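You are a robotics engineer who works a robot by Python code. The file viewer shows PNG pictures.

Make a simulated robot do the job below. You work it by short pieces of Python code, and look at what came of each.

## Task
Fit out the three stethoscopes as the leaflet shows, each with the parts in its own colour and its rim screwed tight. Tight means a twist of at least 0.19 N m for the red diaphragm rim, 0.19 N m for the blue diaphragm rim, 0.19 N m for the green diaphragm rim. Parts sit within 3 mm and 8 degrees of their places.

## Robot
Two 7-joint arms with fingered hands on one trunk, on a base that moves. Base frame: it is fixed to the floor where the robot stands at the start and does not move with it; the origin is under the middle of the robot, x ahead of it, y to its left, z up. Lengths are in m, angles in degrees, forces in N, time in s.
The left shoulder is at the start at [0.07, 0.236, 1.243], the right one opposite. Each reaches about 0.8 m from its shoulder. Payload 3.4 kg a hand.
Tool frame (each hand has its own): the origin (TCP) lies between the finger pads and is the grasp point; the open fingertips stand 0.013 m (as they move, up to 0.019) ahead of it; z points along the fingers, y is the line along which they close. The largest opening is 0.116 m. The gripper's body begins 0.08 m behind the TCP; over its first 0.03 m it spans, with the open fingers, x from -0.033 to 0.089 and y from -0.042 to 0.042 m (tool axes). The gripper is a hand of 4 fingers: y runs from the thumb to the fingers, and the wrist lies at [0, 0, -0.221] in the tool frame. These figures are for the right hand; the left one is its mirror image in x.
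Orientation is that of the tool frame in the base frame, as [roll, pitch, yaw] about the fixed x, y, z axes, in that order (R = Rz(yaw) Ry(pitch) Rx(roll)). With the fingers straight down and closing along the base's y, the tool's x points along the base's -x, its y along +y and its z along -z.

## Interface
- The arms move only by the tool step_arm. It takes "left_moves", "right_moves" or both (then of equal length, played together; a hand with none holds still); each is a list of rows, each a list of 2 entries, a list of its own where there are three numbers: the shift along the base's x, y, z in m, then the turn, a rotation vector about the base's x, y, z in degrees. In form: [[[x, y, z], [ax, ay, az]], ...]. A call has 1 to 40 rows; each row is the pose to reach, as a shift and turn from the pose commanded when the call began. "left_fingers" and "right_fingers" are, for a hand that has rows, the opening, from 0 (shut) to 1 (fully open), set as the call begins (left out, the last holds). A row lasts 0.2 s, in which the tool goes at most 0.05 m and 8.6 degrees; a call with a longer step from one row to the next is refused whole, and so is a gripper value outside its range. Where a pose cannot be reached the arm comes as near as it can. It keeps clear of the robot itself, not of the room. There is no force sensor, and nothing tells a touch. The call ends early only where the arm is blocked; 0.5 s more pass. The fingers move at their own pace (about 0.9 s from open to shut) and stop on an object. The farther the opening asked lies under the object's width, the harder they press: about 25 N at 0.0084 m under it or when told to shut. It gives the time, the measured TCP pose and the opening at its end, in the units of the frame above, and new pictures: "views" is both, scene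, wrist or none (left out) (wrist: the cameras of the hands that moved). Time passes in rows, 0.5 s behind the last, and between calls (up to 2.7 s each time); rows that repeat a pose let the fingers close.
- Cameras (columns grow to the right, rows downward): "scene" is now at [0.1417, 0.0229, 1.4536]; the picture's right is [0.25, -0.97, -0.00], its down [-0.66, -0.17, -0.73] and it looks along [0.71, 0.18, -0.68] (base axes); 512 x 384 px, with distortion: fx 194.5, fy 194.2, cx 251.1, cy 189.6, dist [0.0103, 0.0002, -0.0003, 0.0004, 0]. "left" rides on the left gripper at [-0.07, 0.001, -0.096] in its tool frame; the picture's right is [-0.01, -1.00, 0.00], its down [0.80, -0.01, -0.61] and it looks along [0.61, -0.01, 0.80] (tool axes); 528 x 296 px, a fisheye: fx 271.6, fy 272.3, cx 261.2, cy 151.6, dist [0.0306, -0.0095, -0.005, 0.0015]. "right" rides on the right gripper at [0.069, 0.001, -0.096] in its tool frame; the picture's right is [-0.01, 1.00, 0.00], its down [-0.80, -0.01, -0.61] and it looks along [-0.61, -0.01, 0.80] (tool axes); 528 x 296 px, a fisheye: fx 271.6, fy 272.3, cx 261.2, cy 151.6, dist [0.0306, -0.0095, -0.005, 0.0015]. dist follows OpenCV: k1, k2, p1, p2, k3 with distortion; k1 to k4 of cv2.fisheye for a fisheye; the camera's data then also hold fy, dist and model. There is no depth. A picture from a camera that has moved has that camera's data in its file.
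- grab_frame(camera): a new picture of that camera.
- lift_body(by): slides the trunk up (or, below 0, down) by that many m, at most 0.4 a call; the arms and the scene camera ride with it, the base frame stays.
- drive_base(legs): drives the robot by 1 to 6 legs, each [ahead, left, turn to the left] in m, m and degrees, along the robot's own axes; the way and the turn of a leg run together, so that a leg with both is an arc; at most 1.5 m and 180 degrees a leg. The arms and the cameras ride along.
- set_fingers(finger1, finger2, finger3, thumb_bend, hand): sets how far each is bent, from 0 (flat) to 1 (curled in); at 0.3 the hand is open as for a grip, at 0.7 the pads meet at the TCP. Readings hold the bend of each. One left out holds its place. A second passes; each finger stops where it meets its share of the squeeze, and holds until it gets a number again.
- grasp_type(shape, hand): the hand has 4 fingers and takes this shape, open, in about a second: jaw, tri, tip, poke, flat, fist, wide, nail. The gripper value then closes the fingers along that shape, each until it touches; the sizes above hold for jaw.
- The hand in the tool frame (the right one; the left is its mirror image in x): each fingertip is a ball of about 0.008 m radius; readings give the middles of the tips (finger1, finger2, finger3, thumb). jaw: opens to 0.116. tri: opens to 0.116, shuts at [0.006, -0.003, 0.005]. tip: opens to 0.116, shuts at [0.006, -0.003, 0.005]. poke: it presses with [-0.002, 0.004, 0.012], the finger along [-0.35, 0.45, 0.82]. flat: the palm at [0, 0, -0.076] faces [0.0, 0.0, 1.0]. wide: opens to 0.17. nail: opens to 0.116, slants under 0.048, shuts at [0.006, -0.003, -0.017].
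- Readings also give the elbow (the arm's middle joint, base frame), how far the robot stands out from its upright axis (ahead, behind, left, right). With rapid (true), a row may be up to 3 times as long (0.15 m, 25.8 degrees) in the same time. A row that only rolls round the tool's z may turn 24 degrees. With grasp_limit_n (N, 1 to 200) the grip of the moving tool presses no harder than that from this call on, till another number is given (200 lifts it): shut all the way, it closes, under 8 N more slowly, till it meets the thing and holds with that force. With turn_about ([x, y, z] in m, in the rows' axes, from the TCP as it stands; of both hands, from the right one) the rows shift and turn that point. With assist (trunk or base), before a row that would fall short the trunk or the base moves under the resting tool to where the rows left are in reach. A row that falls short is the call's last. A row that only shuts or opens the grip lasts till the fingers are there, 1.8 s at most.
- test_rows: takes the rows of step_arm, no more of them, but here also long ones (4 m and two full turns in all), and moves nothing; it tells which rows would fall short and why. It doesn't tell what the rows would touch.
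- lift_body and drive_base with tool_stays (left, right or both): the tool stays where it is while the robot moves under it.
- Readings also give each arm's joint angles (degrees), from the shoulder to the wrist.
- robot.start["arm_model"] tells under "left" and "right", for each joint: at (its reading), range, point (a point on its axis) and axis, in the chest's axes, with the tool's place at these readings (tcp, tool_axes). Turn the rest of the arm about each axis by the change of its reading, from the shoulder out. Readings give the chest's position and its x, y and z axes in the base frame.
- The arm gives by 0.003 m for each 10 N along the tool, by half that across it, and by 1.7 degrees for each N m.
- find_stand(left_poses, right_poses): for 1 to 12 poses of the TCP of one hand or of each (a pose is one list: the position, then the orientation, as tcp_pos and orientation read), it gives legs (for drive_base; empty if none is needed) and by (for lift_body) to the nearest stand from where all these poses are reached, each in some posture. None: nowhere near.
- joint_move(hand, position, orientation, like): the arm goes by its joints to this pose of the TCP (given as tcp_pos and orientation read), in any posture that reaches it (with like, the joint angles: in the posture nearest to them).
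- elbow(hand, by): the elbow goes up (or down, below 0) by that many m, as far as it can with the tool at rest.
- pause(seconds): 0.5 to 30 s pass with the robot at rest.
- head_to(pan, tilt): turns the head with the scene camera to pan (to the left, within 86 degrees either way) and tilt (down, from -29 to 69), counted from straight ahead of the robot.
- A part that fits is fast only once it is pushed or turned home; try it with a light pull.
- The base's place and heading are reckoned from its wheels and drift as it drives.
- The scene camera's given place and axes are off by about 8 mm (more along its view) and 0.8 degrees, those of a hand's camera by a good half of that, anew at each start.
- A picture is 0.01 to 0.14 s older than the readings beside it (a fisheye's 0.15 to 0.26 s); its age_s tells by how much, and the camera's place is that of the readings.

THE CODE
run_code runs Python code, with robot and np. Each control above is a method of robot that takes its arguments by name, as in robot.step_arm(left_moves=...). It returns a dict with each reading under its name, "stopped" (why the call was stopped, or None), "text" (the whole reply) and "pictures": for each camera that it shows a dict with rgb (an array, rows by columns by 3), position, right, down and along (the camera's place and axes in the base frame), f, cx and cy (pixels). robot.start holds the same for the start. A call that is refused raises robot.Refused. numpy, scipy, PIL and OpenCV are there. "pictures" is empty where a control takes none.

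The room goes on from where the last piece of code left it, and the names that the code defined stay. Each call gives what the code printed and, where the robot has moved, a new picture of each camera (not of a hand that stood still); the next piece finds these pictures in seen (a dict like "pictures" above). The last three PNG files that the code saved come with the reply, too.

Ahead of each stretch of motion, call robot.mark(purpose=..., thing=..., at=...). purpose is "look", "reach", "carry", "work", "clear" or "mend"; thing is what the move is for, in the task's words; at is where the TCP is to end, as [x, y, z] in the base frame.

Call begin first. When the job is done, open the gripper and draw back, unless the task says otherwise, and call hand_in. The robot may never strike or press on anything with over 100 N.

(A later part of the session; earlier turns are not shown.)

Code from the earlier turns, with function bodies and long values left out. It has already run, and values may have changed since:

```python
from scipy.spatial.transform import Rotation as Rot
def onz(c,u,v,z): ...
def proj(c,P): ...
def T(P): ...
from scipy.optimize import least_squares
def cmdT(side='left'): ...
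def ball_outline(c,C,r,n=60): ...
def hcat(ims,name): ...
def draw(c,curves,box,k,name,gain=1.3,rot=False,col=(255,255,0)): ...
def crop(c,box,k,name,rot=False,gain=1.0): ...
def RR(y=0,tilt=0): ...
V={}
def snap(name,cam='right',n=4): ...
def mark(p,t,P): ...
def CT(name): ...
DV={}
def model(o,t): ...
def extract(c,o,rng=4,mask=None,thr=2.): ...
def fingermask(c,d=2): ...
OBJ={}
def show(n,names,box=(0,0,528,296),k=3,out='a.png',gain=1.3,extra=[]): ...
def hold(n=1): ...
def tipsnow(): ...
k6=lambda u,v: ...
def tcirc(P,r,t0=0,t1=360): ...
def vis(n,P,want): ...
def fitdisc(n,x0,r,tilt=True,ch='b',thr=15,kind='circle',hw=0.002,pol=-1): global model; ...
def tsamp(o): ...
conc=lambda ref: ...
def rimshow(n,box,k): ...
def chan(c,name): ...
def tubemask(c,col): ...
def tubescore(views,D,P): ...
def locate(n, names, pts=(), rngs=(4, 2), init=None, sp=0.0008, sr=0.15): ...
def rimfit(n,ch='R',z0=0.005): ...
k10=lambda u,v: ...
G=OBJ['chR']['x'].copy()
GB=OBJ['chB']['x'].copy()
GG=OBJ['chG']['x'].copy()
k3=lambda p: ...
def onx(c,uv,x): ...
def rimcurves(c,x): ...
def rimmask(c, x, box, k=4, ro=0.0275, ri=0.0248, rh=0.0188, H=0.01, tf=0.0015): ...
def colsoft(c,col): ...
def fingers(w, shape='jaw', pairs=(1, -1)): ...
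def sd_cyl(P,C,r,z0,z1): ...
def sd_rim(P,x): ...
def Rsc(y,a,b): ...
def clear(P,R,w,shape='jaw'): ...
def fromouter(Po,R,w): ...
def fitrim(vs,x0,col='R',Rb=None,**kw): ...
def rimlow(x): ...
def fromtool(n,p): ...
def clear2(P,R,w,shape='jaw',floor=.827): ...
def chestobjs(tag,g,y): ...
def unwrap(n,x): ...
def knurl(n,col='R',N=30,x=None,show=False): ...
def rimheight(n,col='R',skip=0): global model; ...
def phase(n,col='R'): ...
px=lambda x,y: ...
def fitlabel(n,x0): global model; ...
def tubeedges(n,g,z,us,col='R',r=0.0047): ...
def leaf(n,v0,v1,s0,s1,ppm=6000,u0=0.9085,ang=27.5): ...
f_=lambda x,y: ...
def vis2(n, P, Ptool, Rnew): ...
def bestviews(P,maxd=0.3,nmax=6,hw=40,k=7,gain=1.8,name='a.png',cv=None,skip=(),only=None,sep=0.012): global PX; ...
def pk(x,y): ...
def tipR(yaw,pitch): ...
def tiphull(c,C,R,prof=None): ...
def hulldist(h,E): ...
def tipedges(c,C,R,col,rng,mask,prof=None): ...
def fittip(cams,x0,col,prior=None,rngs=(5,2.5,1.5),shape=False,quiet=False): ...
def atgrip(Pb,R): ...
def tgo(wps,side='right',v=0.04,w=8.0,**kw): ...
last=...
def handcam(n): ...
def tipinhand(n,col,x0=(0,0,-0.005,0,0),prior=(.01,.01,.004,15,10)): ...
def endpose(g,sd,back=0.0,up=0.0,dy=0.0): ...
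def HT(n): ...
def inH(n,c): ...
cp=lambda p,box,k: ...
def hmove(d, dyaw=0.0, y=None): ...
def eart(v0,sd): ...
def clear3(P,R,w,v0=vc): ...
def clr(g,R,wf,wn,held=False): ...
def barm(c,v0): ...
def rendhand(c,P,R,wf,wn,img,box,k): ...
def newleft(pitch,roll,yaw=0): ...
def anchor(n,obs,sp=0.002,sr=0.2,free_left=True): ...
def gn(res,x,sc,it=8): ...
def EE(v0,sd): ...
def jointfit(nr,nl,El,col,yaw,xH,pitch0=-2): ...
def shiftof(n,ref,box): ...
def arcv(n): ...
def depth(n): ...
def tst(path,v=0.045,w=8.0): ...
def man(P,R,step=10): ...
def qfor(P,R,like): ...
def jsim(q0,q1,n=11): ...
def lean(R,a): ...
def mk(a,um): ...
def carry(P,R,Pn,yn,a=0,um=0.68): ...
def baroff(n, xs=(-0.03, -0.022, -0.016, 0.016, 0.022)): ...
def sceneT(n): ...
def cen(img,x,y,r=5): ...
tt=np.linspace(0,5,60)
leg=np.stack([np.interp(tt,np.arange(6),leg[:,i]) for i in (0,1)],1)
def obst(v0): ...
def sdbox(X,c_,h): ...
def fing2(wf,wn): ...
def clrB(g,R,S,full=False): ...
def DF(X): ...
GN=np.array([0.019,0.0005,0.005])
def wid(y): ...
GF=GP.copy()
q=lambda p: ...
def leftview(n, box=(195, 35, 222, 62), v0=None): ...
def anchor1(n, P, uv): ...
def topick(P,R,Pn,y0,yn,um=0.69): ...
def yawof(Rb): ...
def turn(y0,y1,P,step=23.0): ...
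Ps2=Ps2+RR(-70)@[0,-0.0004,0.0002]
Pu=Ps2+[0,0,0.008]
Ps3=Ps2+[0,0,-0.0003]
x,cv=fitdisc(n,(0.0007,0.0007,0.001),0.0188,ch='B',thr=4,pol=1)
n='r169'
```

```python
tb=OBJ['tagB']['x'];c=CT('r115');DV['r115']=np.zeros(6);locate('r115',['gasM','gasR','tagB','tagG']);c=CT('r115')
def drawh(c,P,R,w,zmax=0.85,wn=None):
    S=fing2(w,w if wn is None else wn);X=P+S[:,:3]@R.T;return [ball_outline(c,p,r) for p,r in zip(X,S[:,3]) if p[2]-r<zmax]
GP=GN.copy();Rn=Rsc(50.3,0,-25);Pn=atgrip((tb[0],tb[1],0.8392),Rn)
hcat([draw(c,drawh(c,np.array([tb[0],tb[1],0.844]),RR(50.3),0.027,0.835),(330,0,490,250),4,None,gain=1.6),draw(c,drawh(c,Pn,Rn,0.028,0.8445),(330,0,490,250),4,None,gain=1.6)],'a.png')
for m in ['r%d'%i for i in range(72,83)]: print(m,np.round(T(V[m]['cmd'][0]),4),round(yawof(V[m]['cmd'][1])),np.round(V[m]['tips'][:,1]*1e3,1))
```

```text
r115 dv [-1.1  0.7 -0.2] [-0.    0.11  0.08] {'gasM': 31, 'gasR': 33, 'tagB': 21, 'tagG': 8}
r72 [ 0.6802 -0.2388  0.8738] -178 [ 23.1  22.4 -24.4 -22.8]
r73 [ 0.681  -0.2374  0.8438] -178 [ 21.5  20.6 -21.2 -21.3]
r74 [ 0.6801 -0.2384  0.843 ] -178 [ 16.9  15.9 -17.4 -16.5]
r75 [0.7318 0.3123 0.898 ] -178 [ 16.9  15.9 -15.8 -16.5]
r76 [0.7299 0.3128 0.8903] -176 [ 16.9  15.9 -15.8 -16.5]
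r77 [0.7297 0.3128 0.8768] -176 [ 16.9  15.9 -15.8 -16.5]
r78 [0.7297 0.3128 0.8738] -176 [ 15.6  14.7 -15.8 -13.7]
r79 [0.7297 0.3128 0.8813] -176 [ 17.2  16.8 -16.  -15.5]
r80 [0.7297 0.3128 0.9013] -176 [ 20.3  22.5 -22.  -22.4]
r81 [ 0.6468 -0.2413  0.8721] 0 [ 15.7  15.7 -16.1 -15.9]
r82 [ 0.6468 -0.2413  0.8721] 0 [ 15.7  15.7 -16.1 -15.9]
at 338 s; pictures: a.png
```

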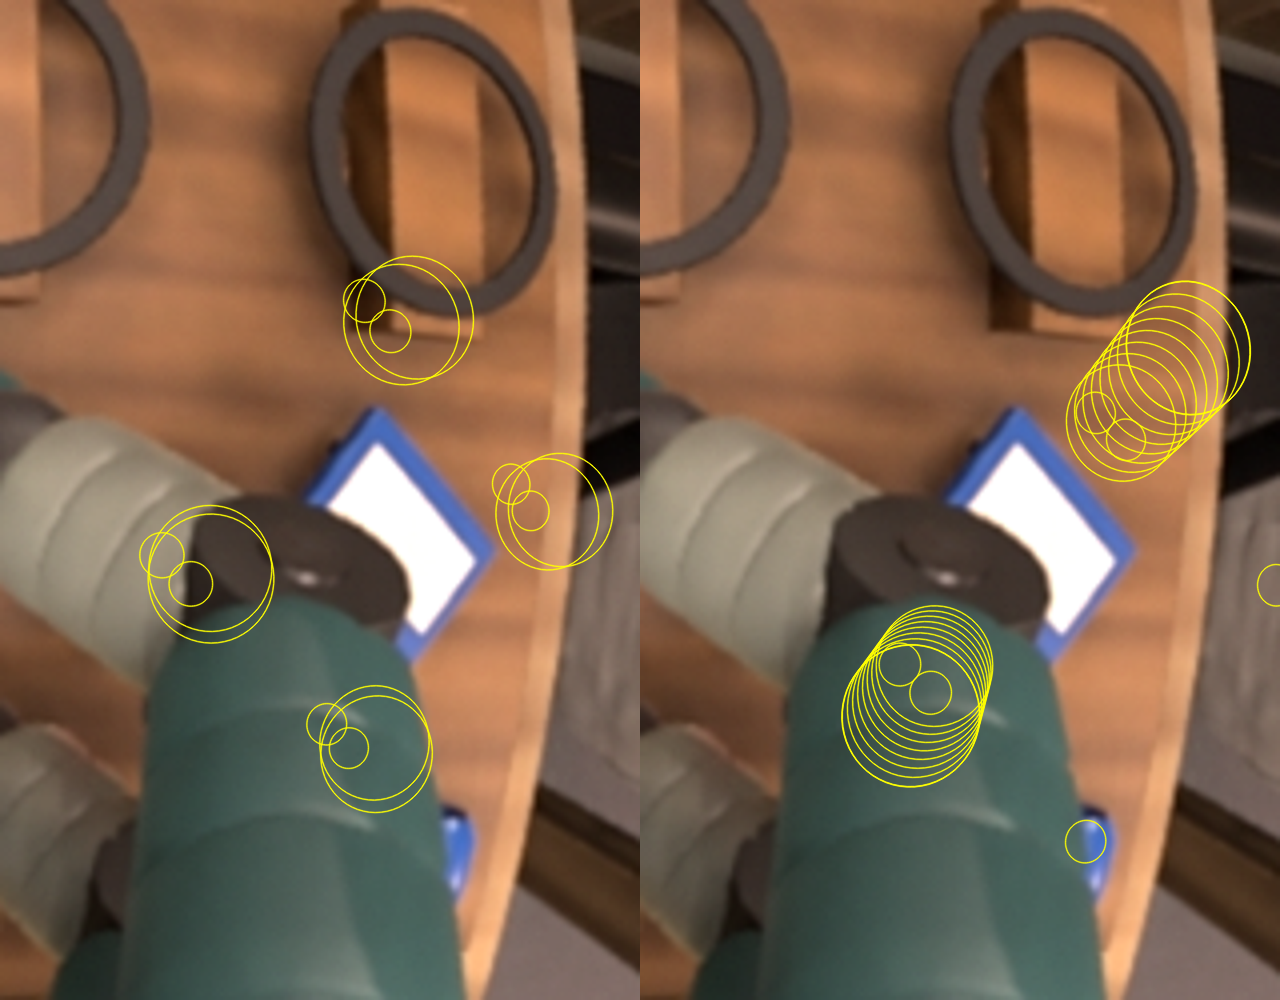

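```python
TL=-28;P,R=cmdT('right');Rn=Rsc(50.3,0,TL);Ph=atgrip((tb[0],tb[1],0.858),Rn)
path=[(P+[0,0,0.002],R),(P+[0,0,0.016],R),(P+[-0.008,-0.03,0.034],Rsc(2,0,-2)),(Ph+[0.025,0.13,0.05],Rsc(35,0,-20)),(Ph+[0.004,0.025,0.02],Rsc(48,0,-27)),(Ph,Rn)]
Rq=Rsc(0,0,TL);Pq=atgrip((0.731,GB[1],0.874),Rq)
back=[(Ph+[0,0,-0.02],Rn),(Ph+[0,0,0.02],Rn),(Ph+[0.02,0.1,0.055],Rsc(38,0,TL)),(Pq+[0,-0.05,0.035],Rsc(4,0,TL)),(Pq,Rq)]
print(tst(path),tst(path+back))
Rn2=Rsc(-129.7,0,28);GPo=GP.copy();GP=GF.copy();Ph2=atgrip((tb[0],tb[1],0.858),Rn2);GP=GPo
print('pick');man(Ph+[0,0,-0.02],Rn,20);print('place');man(Pq,Rq,20)
```

```text
(14, 'every row is in reach') (28, 'every row is in reach')
pick
  ph -140 [  40.   84. -101.   81.   84.  -56.   76.] margin 46 elbow [ 0.59 -0.26  1.31]
  ph -140 [  40.   84. -101.   81.  -96.   56. -104.] margin 46 elbow [ 0.59 -0.26  1.31]
  ph -120 [-31.  76. -16.  81.  70. -68.  73.] margin 35 elbow [ 0.55 -0.28  1.28]
  ph -120 [ -31.   76.  -16.   81. -110.   68. -107.] margin 35 elbow [ 0.55 -0.28  1.28]
  ph -100 [-35.  62.   3.  81.  55. -79.  67.] margin 31 elbow [ 0.51 -0.28  1.23]
  ph -100 [ -35.   62.    3.   81. -125.   79. -113.] margin 31 elbow [ 0.51 -0.28  1.23]
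  ph -80 [-31.  49.  15.  81.  41. -88.  59.] margin 27 elbow [ 0.48 -0.26  1.19]
  ph -80 [ -31.   49.   15.   81. -139.   88. -121.] margin 25 elbow [ 0.48 -0.26  1.19]
  ph -60 [-25.  36.  25.  81.  24. -95.  48.] margin 20 elbow [ 0.45 -0.23  1.15]
  ph -60 [ -25.   36.   25.   81. -156.   95. -132.] margin 8 elbow [ 0.45 -0.23  1.15]
  ph -40 [-17.  24.  36.  81.   7. -98.  36.] margin 17 elbow [ 0.45 -0.18  1.12]
  ph -20 [ -8.  14.  47.  81. -10. -98.  24.] margin 17 elbow [ 0.45 -0.13  1.09]
  ph 0 [  3.   6.  60.  81. -27. -94.  12.] margin 21 elbow [ 0.47 -0.08  1.09]
  ph 0 [   3.    6.   60.   81.  153.   94. -168.] margin 4 elbow [ 0.47 -0.08  1.09]
  ph 20 [ 16.   1.  74.  81. -43. -87.   2.] margin 24 elbow [ 0.5  -0.03  1.09]
  ph 40 [ 29.  -1.  89.  81. -58. -77.  -6.] margin 22 elbow [0.54 0.   1.12]
  ph 60 [ 43.   0. 104.  81. -72. -66. -11.] margin 23 elbow [0.58 0.02 1.15]
  ph 60 [ 43.   0. 104.  81. 108.  66. 169.] margin 3 elbow [0.58 0.02 1.15]
  ph 80 [ 55.   5. 118.  81. -86. -54. -14.] margin 28 elbow [0.62 0.03 1.19]
  ph 80 [ 55.   5. 118.  81.  93.  54. 166.] margin 6 elbow [0.62 0.03 1.19]
  ph 100 [  67.   13.  131.   81. -103.  -42.  -13.] margin 16 elbow [0.66 0.01 1.23]
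  ph 100 [ 67.  13. 131.  81.  77.  42. 167.] margin 5 elbow [0.66 0.01 1.23]
  ph 120 [  76.   23.  143.   81. -126.  -31.   -4.] margin 4 elbow [ 0.68 -0.02  1.28]
place
  ph -140 [  85.   28. -144.   62.  147.  -59.  128.] margin 3 elbow [ 0.68 -0.01  1.31]
  ph -140 [  85.   28. -144.   62.  -33.   59.  -52.] margin 3 elbow [ 0.68 -0.01  1.31]
  ph -120 [  75.   35. -122.   62.  126.  -66.  136.] margin 25 elbow [ 0.68 -0.04  1.28]
  ph -120 [  75.   35. -122.   62.  -54.   66.  -44.] margin 25 elbow [ 0.68 -0.04  1.28]
  ph -100 [ 63.  39. -98.  62. 107. -75. 140.] margin 32 elbow [ 0.67 -0.06  1.25]
  ph -100 [ 63.  39. -98.  62. -73.  75. -40.] margin 40 elbow [ 0.67 -0.06  1.25]
  ph -80 [ 49.  38. -72.  62.  89. -84. 141.] margin 31 elbow [ 0.65 -0.07  1.21]
  ph -80 [ 49.  38. -72.  62. -91.  84. -39.] margin 31 elbow [ 0.65 -0.07  1.21]
  ph -60 [ 37.  33. -49.  62.  71. -94. 140.] margin 21 elbow [ 0.62 -0.07  1.17]
  ph -60 [  37.   33.  -49.   62. -109.   94.  -40.] margin 21 elbow [ 0.62 -0.07  1.17]
  ph -40 [  30.   24.  -28.   62.   53. -103.  135.] margin 12 elbow [ 0.6  -0.05  1.15]
  ph -40 [  30.   24.  -28.   62. -127.  103.  -45.] margin 12 elbow [ 0.6  -0.05  1.15]
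  ph -20 [  26.   14.  -10.   62.   34. -109.  128.] margin 6 elbow [ 0.57 -0.02  1.13]
  ph -20 [  26.   14.  -10.   62. -146.  109.  -52.] margin 6 elbow [ 0.57 -0.02  1.13]
  ph 0 [  26.    3.    7.   62.   13. -113.  118.] margin 2 elbow [0.55 0.01 1.12]
  ph 20 [  29.   -7.   24.   62.   -9. -114.  108.] margin 1 elbow [0.53 0.05 1.13]
  ph 40 [  35.  -16.   42.   62.  -30. -110.   98.] margin 5 elbow [0.53 0.09 1.15]
  ph 40 [ 35. -16.  42.  62. 150. 110. -82.] margin 5 elbow [0.53 0.09 1.15]
  ph 60 [  43.  -23.   62.   62.  -50. -104.   90.] margin 0 elbow [0.53 0.12 1.17]
  ph 60 [ 43. -23.  62.  62. 130. 104. -90.] margin 0 elbow [0.53 0.12 1.17]
  ph 120 [  77.  -21.  126.   62. -103.  -76.   83.] margin 2 elbow [0.59 0.15 1.28]
  ph 120 [ 77. -21. 126.  62.  77.  76. -97.] margin 2 elbow [0.59 0.15 1.28]
  ph 140 [  85.  -13.  145.   62. -122.  -67.   87.] margin 2 elbow [0.62 0.13 1.31]
  ph 140 [ 85. -13. 145.  62.  58.  67. -93.] margin 2 elbow [0.62 0.13 1.31]
at 338 s; pictures: scene
```

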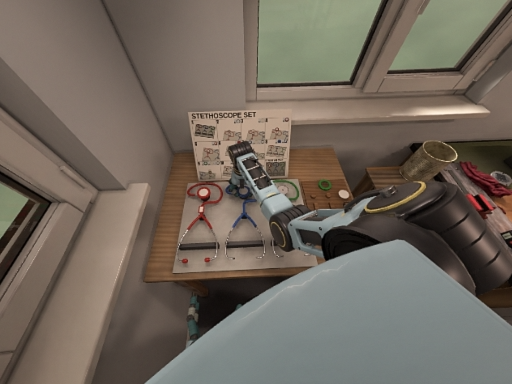

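```python
mark('reach','blue name tag',Ph+[0,0,-0.019])
tgo(path,v=0.045,f=0.049/0.116,grasp_limit_n=10,ease=2)
n='r170';snap(n,n=4);locate(n,['tagB','gasR','diaR','tagG']);RH,pH=HT(n);print(np.round(RH.T@(tb[:3]-pH)*1e3,1))
show(n,['tagB','gasR','diaR','tagG'],out='a.png')
```

```text
t 342.8 stopped None tcpT [ 0.6746 -0.2961  0.8709] err mm [ 0.  -0.  -0.4] rot err [ 0.21 -0.06  0.05] w 0.0492 q [-29.0, 37.7, 26.9, 86.3, 27.7, -97.8, 50.0] elb [ 0.4496 -0.2435  1.1559] chest [0.2303 0.1082 1.3533]
r170 dv [ 0.5 -0.  -0. ] [-0.03  0.11 -0.04] {'tagB': 28, 'gasR': 28, 'diaR': 11}
[ -0.4  -0.1 -16.9]
at 343 s; pictures: scene, right, a.png
```

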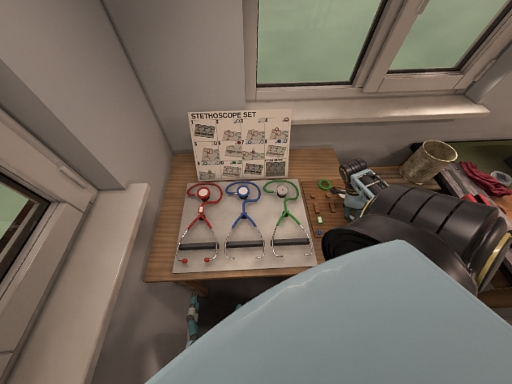

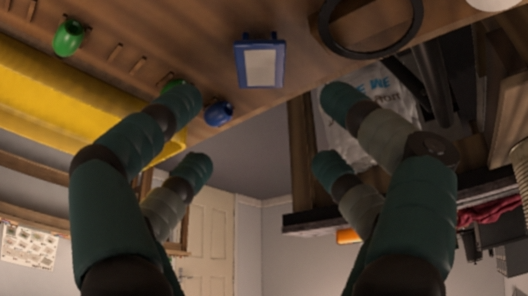

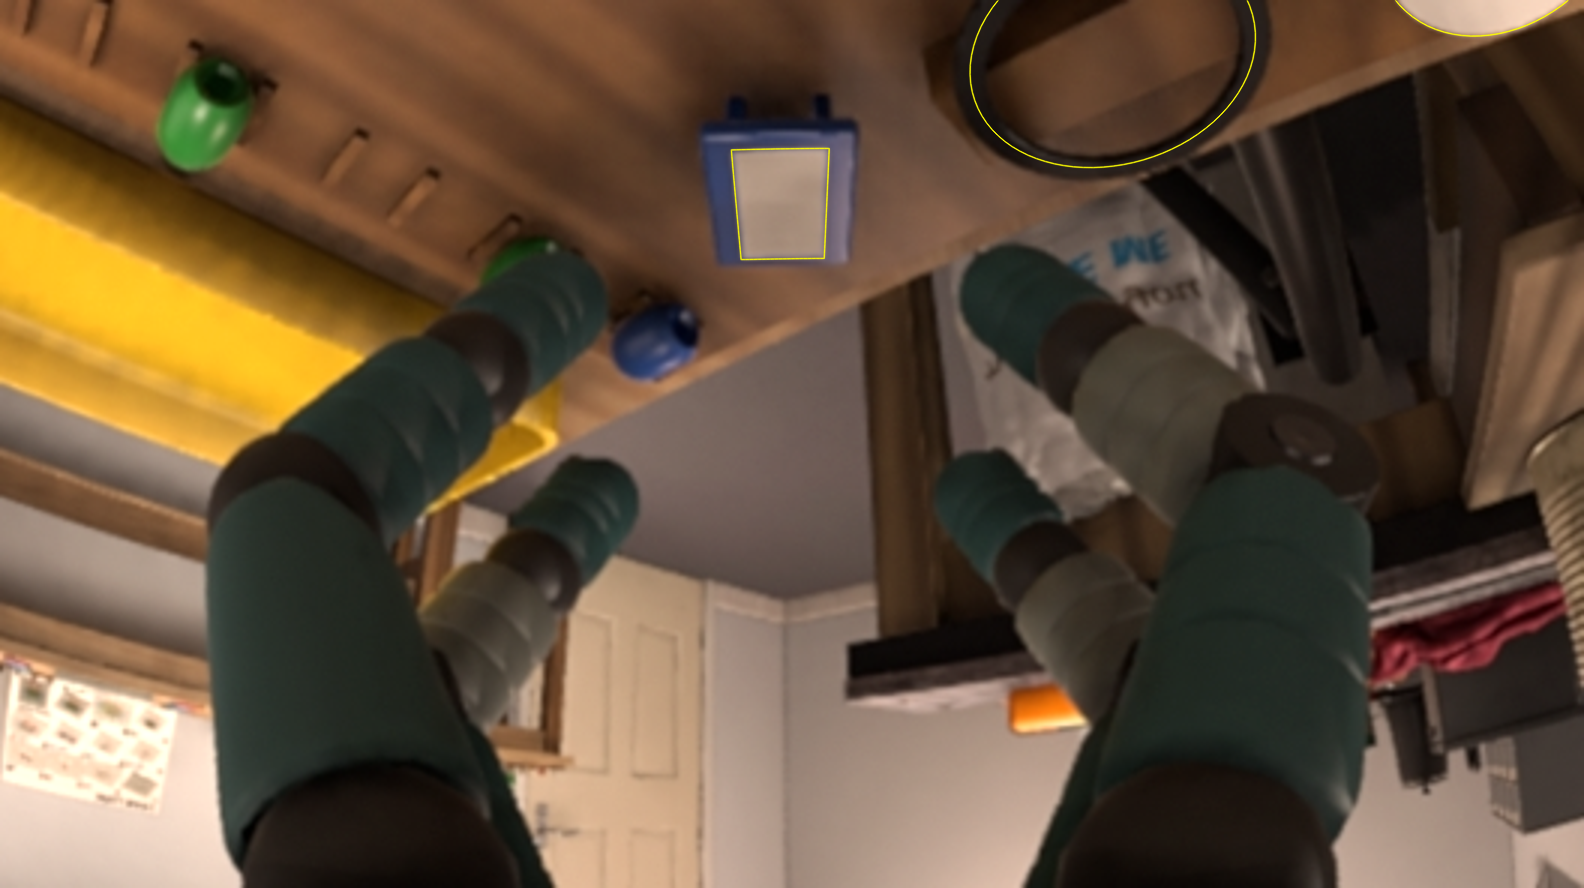

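```python
def toH(n,P,want):
    RH,pH=HT(n);d=RH.T@(np.array(P)-pH)-np.array(want);return hmove(d)
Pg,R=toH('r170',tb[:3],(0,0,0.0014));P,_=cmdT('right')
tgo([(P+(Pg-P)*0.3,R),(Pg,R)],f=0.028/0.116,ease=2)
n='r171';snap(n,n=4);locate(n,['tagB','gasR','diaR'],init=DV['r170']);RH,pH=HT(n);print(np.round(RH.T@(tb[:3]-pH)*1e3,1),last['right_fingertips'])
show(n,['tagB','gasR'],box=(150,0,420,200),k=5,out='a.png',gain=1.6)
```

```text
t 344.0 stopped None tcpT [ 0.675  -0.2947  0.8525] err mm [ 0.6  1.8 -0.5] rot err [ 0.21 -0.06  0.05] w 0.0285 q [-27.0, 37.2, 24.6, 82.5, 26.6, -94.9, 49.8] elb [ 0.4538 -0.2326  1.1549] chest [0.2303 0.1082 1.3533]
r171 dv [ 1.1  0.3 -0.5] [-0.05  0.16 -0.1 ] {'tagB': 28, 'gasR': 30, 'diaR': 14}
[-1.1 -0.8  1.7] [[0.0188, 0.0218, 0.005], [-0.0189, 0.0217, 0.0039], [-0.019, -0.022, 0.0054], [0.0187, -0.0218, 0.0043]]
at 344 s; pictures: scene, right, a.png
```

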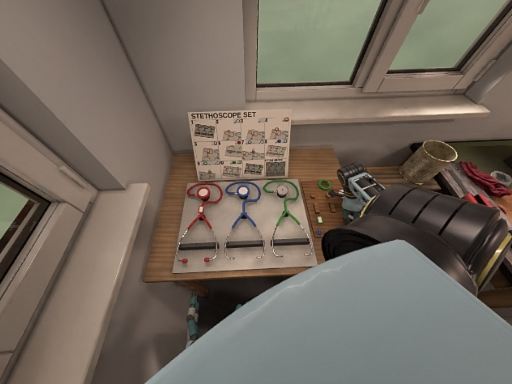

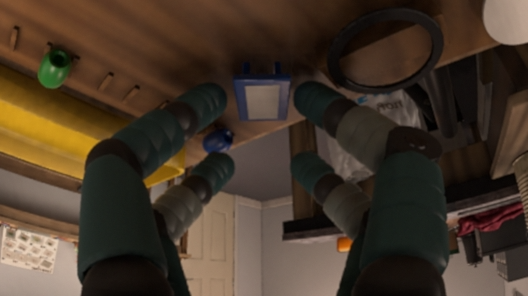

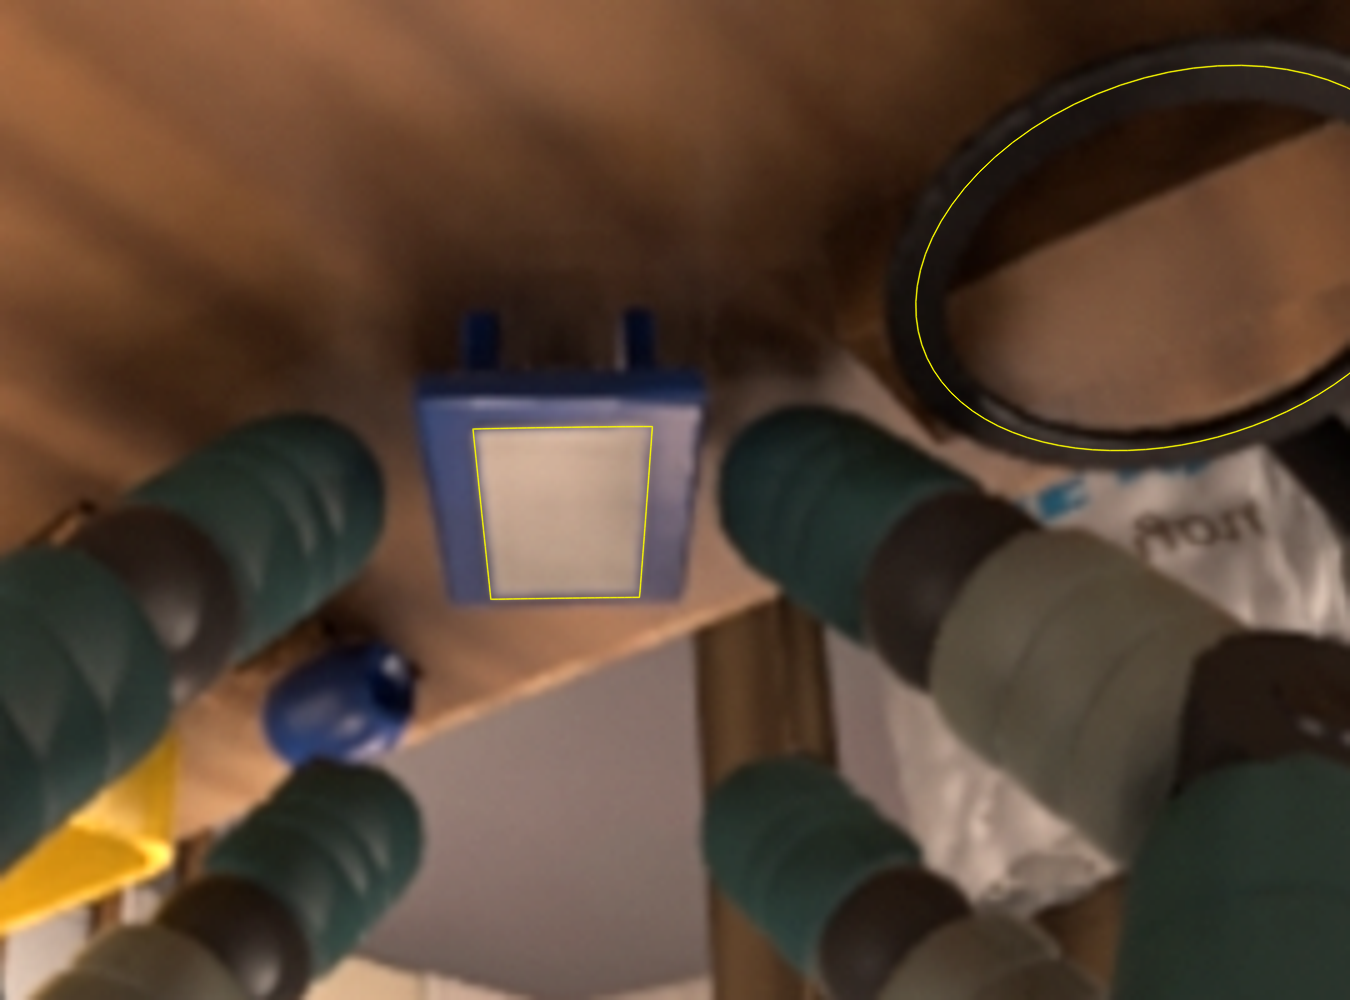

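```python
Pg,R=toH('r171',tb[:3],(0,-0.0003,0.0016))
tgo([(Pg,R)],quiet=True)
tgo(hold(1),f=0.016/0.116,grasp_limit_n=4);print(last['right_fingertips'])
snap('r172',n=2)
mark('carry','blue name tag',Pq)
tgo([(Pg+[0,0,0.006],R),(Pg+[0,0,0.018],R)],quiet=True);print(last['right_fingertips'])
snap('r173',n=3)
def labelH(n,x0=(0,0,0.0015)):
    c=handcam(n);m=fingermask(V[n],1);x=np.r_[x0,0,0,0].astype(float)[:6]
    global model
    old=model
    def pts(x,t):
        q=old(dict(kind='rect',x=np.array([0,0,0,0,0.0123,0.0067])),t);return x[:3]+q@Rot.from_rotvec(x[3:]).as_matrix().T
    try:
        for rng in (6,3,1.5):
            o=dict(kind='rect',x=x,ch='r',thr=5,pol=-1);model=lambda o,t:pts(o['x'],t);e=extract(c,o,rng,m)
            f_=lambda y:np.r_[((proj(c,pts(y,e[:,0]))-e[:,1:3])*e[:,3:5]).sum(1),y[3:5]*1.0]
            x=least_squares(f_,x,loss='soft_l1',f_scale=0.3,x_scale=[1e-3]*3+[.03]*3).x
    finally: model=old
    print(n,'label in H',np.round(x[:3]*1e3,1),'rot',np.round(np.degrees(x[3:]),1),'n',len(e));return x,proj(c,pts(x,np.linspace(0,3.999,81)))
ims=[]
for n in ('r171','r172','r173'):
    x,cv=labelH(n);ims.append(draw(CT(n),[cv],(205,50,320,140),4,None,gain=1.6))
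hcat(ims,'a.png')
```

```text
t 345.8 stopped None tcpT [ 0.6734 -0.2977  0.8511] err mm [-0.7  0.  -2. ] rot err [ 0.21 -0.06  0.05] w 0.0195 q [-27.2, 37.2, 24.8, 82.5, 26.6, -94.9, 49.6] elb [ 0.4527 -0.2376  1.1528] chest [0.2303 0.1082 1.3533]
[[0.0193, 0.0162, 0.0042], [-0.0186, 0.012, 0.0031], [-0.0196, -0.0119, 0.0036], [0.019, -0.0181, 0.0036]]
[[0.0193, 0.0162, 0.0042], [-0.0198, 0.0111, 0.0032], [-0.0196, -0.0119, 0.0036], [0.019, -0.0181, 0.0036]]
r171 label in H [-3.8 -0.8 -0.4] rot [-0.  -0.2  0.5] n 28
r172 label in H [-1.4  0.5 -0.2] rot [0.5 0.5 0.2] n 28
r173 label in H [-1.5  0.3 -0.3] rot [1.3 0.8 0.4] n 28
at 347 s; pictures: scene, right, a.png
```

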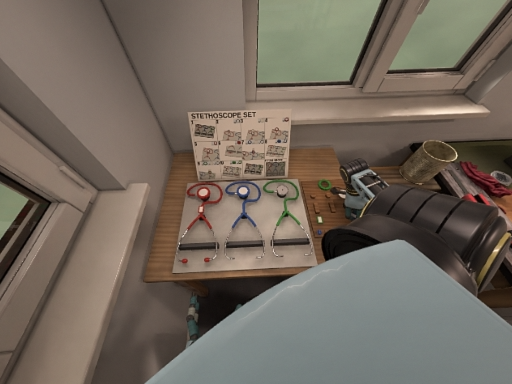

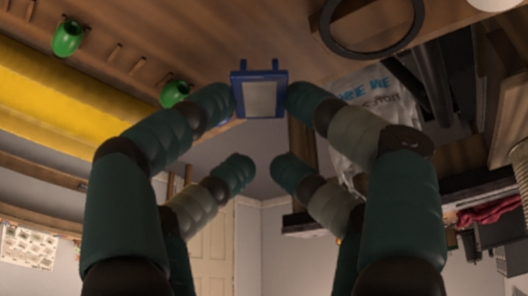

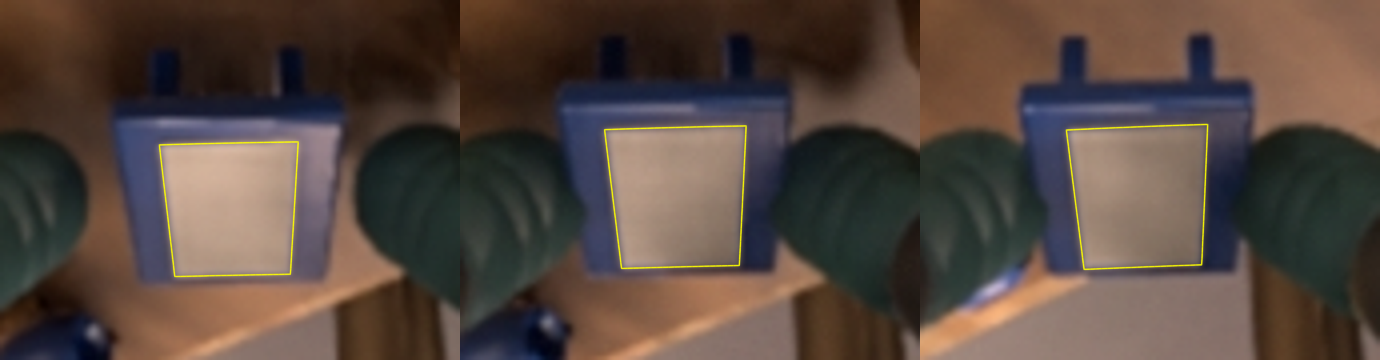

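```python
P,R=cmdT('right');LH=np.array([0.0012,0.0003,0.0018]);Rq=Rsc(-0.3,0,TL);Pq=atgrip(np.array([0.731,GB[1],0.892])-LH,Rq)
tgo([(P+[0.004,0.02,0.03],Rsc(48,0,TL)),(P+[0.015,0.1,0.052],Rsc(38,0,TL)),(Pq+[-0.004,-0.06,0.016],Rsc(4,0,TL)),(Pq+[0,-0.012,0.006],Rq),(Pq,Rq)],v=0.046,ease=2)
n='r174';snap(n,n=4);x,cv=labelH(n);print(last['right_fingertips'])
c=CT(n);tube=np.array([[u_,GB[1],0.8675] for u_ in np.linspace(0.7076,0.755,12)])
draw(c,[cv,proj(c,tube),proj(c,[[0.7025,GB[1],0.8675]])]+[proj(c,np.c_[leg[:,0],GB[1]+sd*leg[:,1],0.8675+0*tt]) for sd in (1,-1)],(150,0,380,200),6,'a.png',gain=1.6)
```

```text
t 350.7 stopped None tcpT [0.7135 0.144  0.904 ] err mm [-1.9 -0.6  0.5] rot err [-0.09  0.1  -0.05] w 0.019 q [30.1, 28.2, -31.9, 67.8, 59.0, -103.2, 139.9] elb [ 0.6043 -0.0656  1.1514] chest [0.2314 0.1084 1.3532]
r174 label in H [-0.3  0.3  0. ] rot [0.3 1.1 0.2] n 28
[[0.0193, 0.0162, 0.0042], [-0.0198, 0.0111, 0.0032], [-0.0196, -0.0119, 0.0036], [0.019, -0.0181, 0.0036]]
at 351 s; pictures: scene, right, a.png
```

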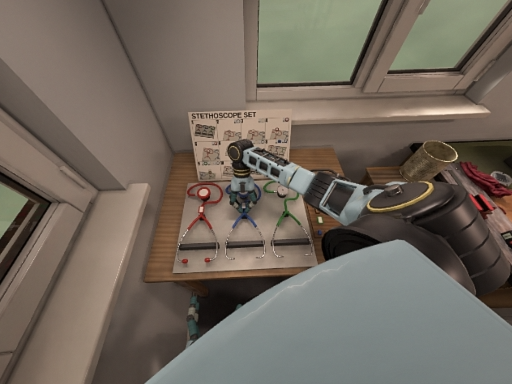

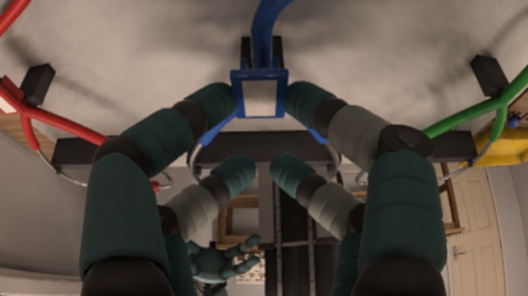

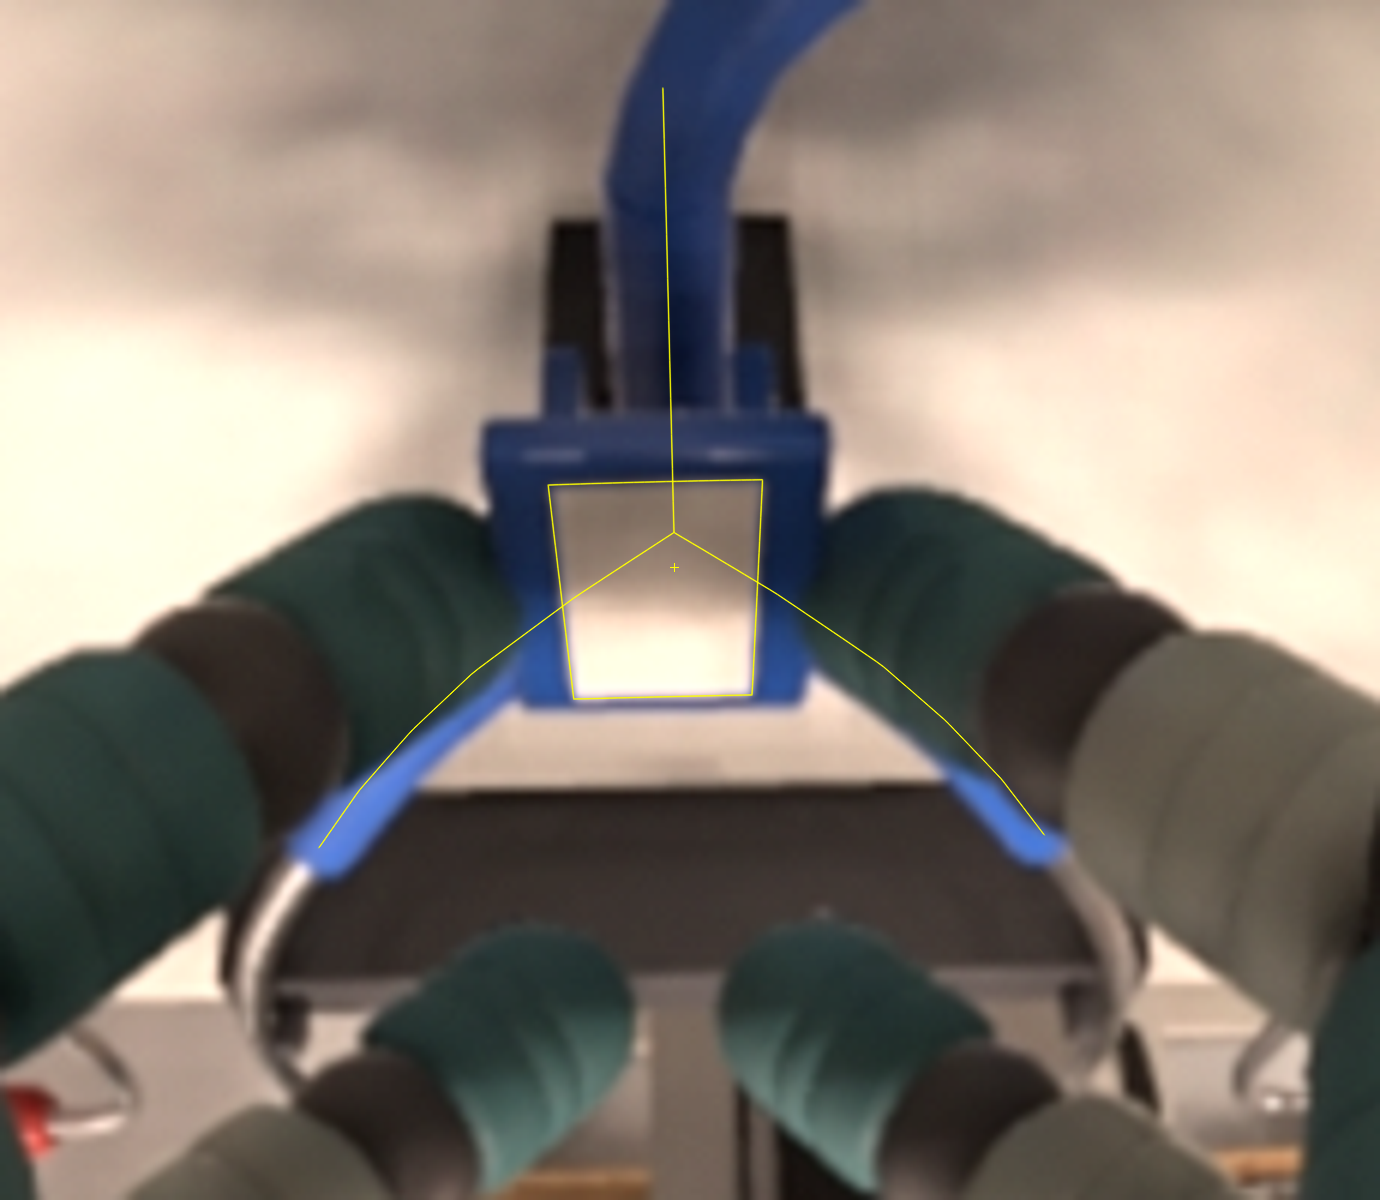

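```python
c=CT('r174');q=lambda p:cp(p,(150,0),6)
print('block base',onz(c,*q((553,219)),0.827),onz(c,*q((789,216)),0.827),'seam',onz(c,*q((668,212)),0.872),'sleeves',onz(c,*q((315,862)),0.8675),onz(c,*q((1040,850)),0.8675))
print('bar base',onz(c,*q((670,790)),0.827),'bar top',onz(c,*q((670,975)),0.865))
hcat([crop(CT('r143'),(350,60,528,210),4,None,gain=1.9),crop(CT('r174'),(400,30,528,180),4,None,gain=1.6)],'a.png');crop(CT('r174'),(0,30,130,180),4,'b.png',gain=1.6)
```

```text
block base [0.7084 0.156  0.827 ] [0.7082 0.1321 0.827 ] seam [0.748  0.1441 0.872 ] sleeves [0.6451 0.1891 0.8675] [0.6448 0.1005 0.8675]
bar base [0.5877 0.1461 0.827 ] bar top [0.6012 0.1464 0.865 ]
at 351 s; pictures: a.png, b.png
```

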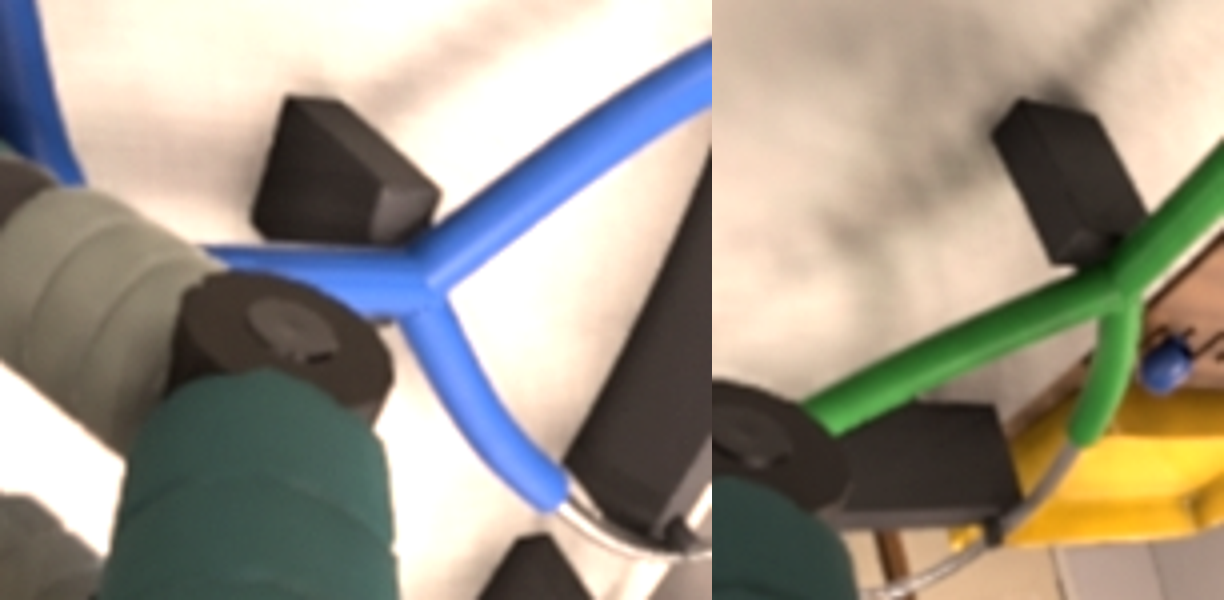

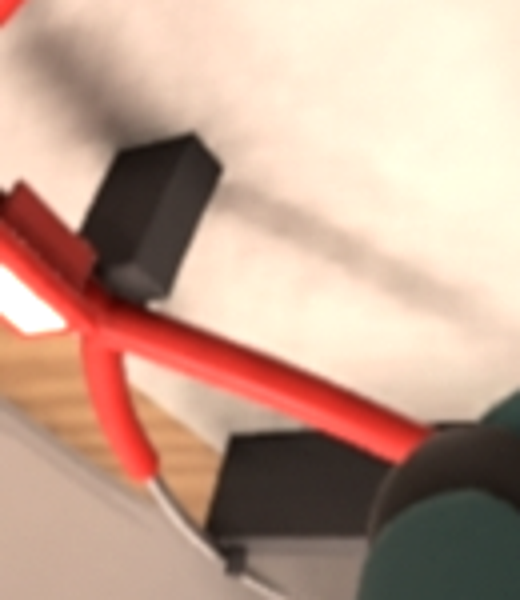

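```python
c3=CT('r143');print('r143 crotch',onz(c3,*cp((447,294),(350,60),4),0.8675),'sleeve L',onz(c3,*cp((557,497),(350,60),4),0.8675),'block top',onz(c3,*cp((383,186),(350,60),4),0.863),'base',onz(c3,*cp((287,97),(350,60),4),0.827),onz(c3,*cp((287,97),(350,60),4),0.830))
obs=[((0.649,GB[1]+0.0437,0.8675),q((315,862))),((0.649,GB[1]-0.0433,0.8675),q((1040,850))),((0.7025,GG[1],0.8675),cp((1143-712,293),(400,30),4)),((0.649,GG[1]-0.0435,0.8675),cp((1084-712,441),(400,30),4)),((0.649,G[1]+0.0435,0.8675),cp((147,476),(0,30),4))]
anchor('r174',obs,sp=0.002,sr=0.25);c=CT('r174');RH,pH=HT('r174');print(pH,'label',pH+RH@(x[:3]+[0.0027,0,0.0021]))
print('block base',onz(c,*q((553,219)),0.829),'seam',onz(c,*q((668,212)),0.872))
for yy,(a,b) in {230:(607,737),300:(610,735),390:(614,733)}.items(): print(onz(c,*q(((a+b)/2,yy)),0.8675))
```

```text
r143 crotch [0.7004 0.1454 0.8675] sleeve L [0.6468 0.1891 0.8675] block top [0.7157 0.1314 0.863 ] base [0.7101 0.1347 0.827 ] [0.7122 0.1334 0.83  ]
r174 dv [-0.9 -2.9 -2.4] [ 0.21  0.08 -0.86] [-0.  -0.1  1.1 -0.7 -4.3  1.6  4.2 -0.8 -1.2  0.1]
[0.7281 0.1437 0.8874] label [0.7305 0.144  0.8895]
block base [0.7112 0.1548 0.829 ] seam [0.749  0.1426 0.872 ]
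[0.7434 0.1425 0.8675]
[0.7367 0.1426 0.8675]
[0.7272 0.1429 0.8675]
at 351 s; pictures: none, as the robot has not moved
```

```python
anchor('r174',obs[:2]+obs[3:],sp=0.002,sr=0.25);c=CT('r174');RH,pH=HT('r174');LH=x[:3]+[0.0027,0,0.0021];print(pH,'label',pH+RH@LH)
print('block base',onz(c,*q((553,219)),0.829),'seam',onz(c,*q((668,212)),0.872))
tp_=np.array([onz(c,*q(((a+b)/2,yy)),0.8675) for yy,(a,b) in {230:(607,737),300:(610,735),390:(614,733)}.items()]);print(tp_,np.round((tp_-pH)@RH*1e3,1),np.round(LH*1e3,1))
c9=CT('r99');crop(c9,(0,85,110,175),8,'a.png',gain=1.3)
```

```text
r174 dv [ 2.1 -1.4 -0.7] [ 0.08 -0.08 -0.33] [ 0.5  0.1 -0.4 -0.1  0.1  0.  -0.3 -0.1]
[0.7312 0.1442 0.8889] label [0.7337 0.1445 0.891 ]
block base [0.7132 0.1551 0.829 ] seam [0.7509 0.1432 0.872 ]
[[0.7453 0.1431 0.8675]
 [0.7385 0.1432 0.8675]
 [0.7288 0.1433 0.8675]] [[ 14.   -1.  -21.4]
 [  7.2  -1.  -21.4]
 [ -2.5  -0.9 -21.4]] [2.4 0.3 2.1]
at 351 s; pictures: a.png
```

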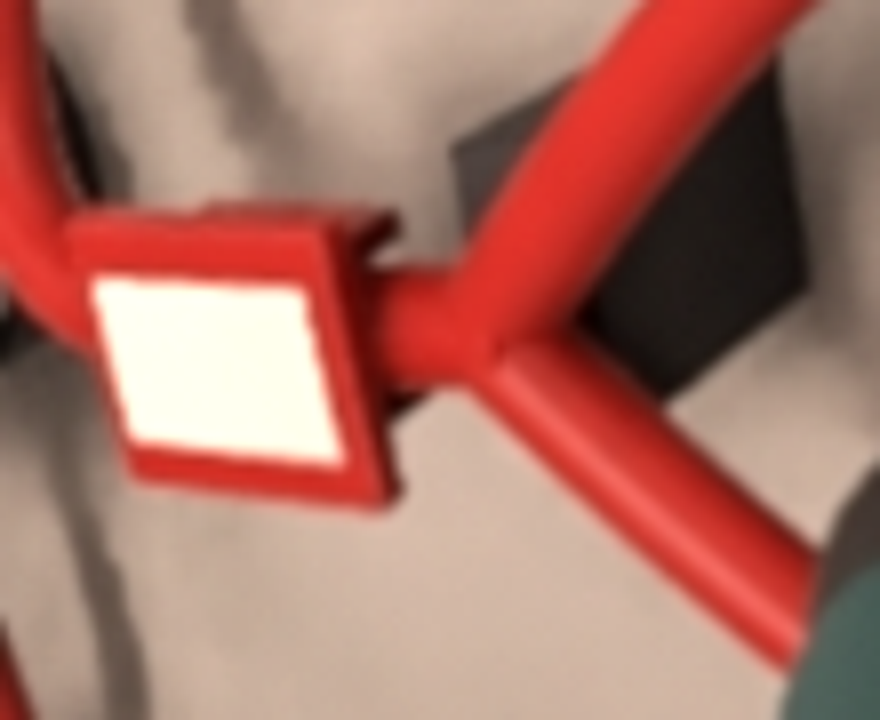

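```python
Pa,R=hmove((-0.0027,-0.0013,-0.005));Pb,_=hmove((-0.0027,-0.0013,-0.0125))
tgo([(Pa,R),(Pb,R)],ease=1)
n='r175';snap(n,n=4);x,cv=labelH(n);print(last['right_fingertips'])
crop(CT(n),(170,0,350,170),6,'a.png',gain=1.9)
```

```text
t 351.6 stopped None tcpT [0.711  0.1423 0.8911] err mm [-1.7 -1.   0.1] rot err [-0.09  0.1  -0.05] w 0.019 q [29.6, 27.7, -32.3, 66.2, 58.4, -101.6, 138.8] elb [ 0.6003 -0.0645  1.1488] chest [0.2314 0.1086 1.3532]
r175 label in H [-0.3  0.4  0.2] rot [1.6 1.2 0.2] n 28
[[0.0193, 0.0162, 0.0042], [-0.0198, 0.0111, 0.0032], [-0.0196, -0.0119, 0.0036], [0.019, -0.0181, 0.0036]]
at 352 s; pictures: scene, right, a.png
```

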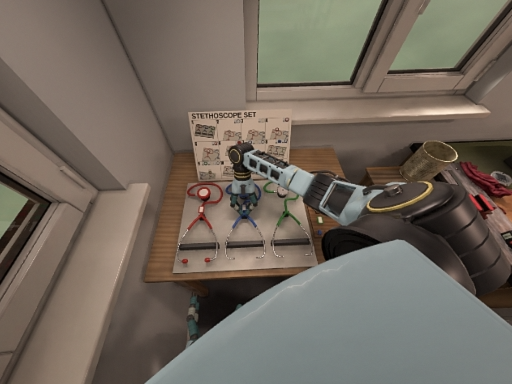

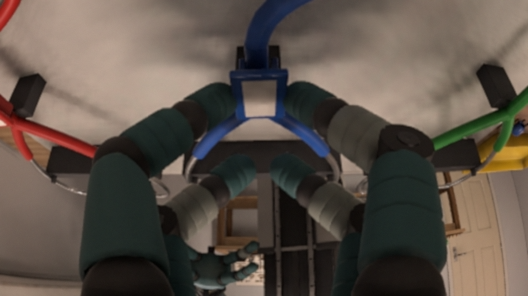

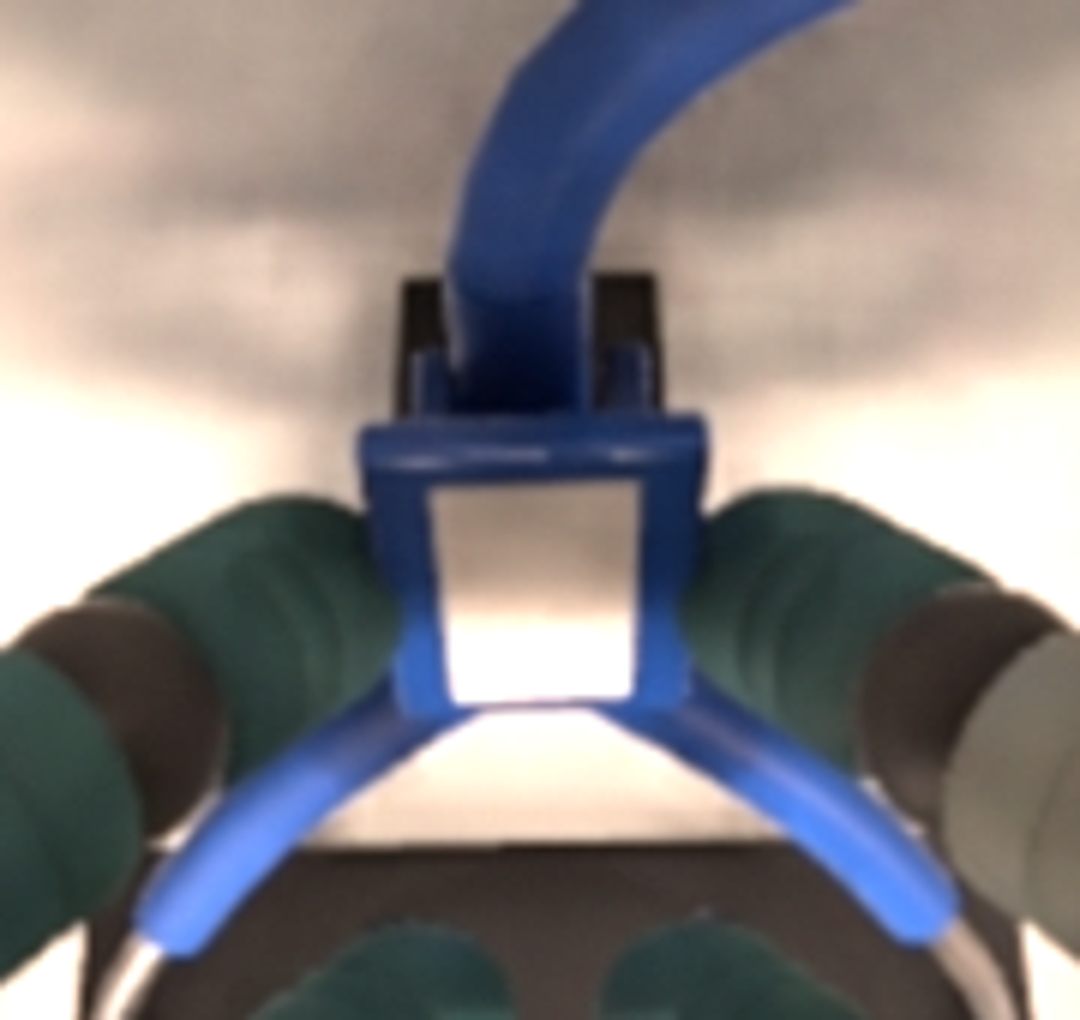

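```python
q=lambda p:cp(p,(170,0),6);c=CT('r175')
hcat([crop(c,(440,130,490,180),10,None,gain=1.5),crop(c,(10,130,60,180),10,None,gain=1.5)],'a.png')
print(onz(c,*q((165,943)),0.8675),onz(c,*q((928,932)),0.8675),'seam',onz(c,*q((518,297)),0.872),HT('r175')[1])
```

```text
[0.6439 0.1904 0.8675] [0.643  0.0993 0.8675] seam [0.7491 0.1445 0.872 ] [0.7272 0.1434 0.8785]
at 352 s; pictures: a.png
```

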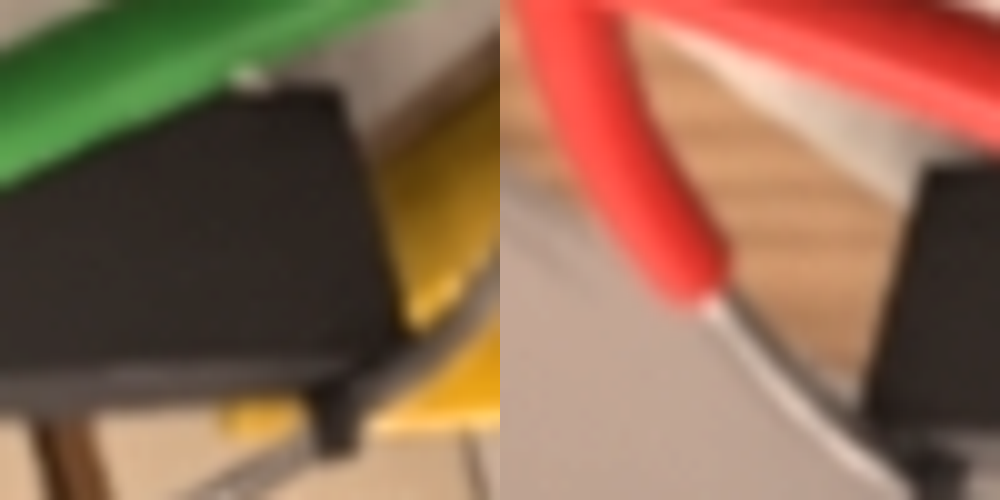

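```python
P,R=cmdT('right');mark('work','blue name tag',P+[0,0,-0.006])
tgo([(P+[0.001,0.0006,-0.0005],R),(P+[0.0012,0.0006,-0.0035],R),(P+[0.0012,0.0006,-0.0062],R)],f=0.012/0.116,grasp_limit_n=14)
n='r176';snap(n,n=4);x,cv=labelH(n);print(last['right_fingertips'])
hcat([crop(CT(m),(185,10,335,170),5,None,gain=1.9) for m in ('r175','r176')],'a.png')
```

```text
t 352.6 stopped None tcpT [0.7145 0.1457 0.8868] err mm [0.7 1.8 2. ] rot err [-0.09  0.   -0.05] w 0.0171 q [30.1, 27.0, -32.6, 64.3, 57.9, -100.8, 137.9] elb [ 0.6021 -0.0626  1.1512] chest [0.2316 0.1092 1.3536]
r176 label in H [-0.6  0.3  1.1] rot [1.6 0.7 0.4] n 28
[[0.019, 0.0163, 0.0036], [-0.02, 0.006, 0.0006], [-0.0195, -0.0051, 0.0003], [0.0187, -0.0159, 0.0039]]
at 353 s; pictures: scene, right, a.png
```

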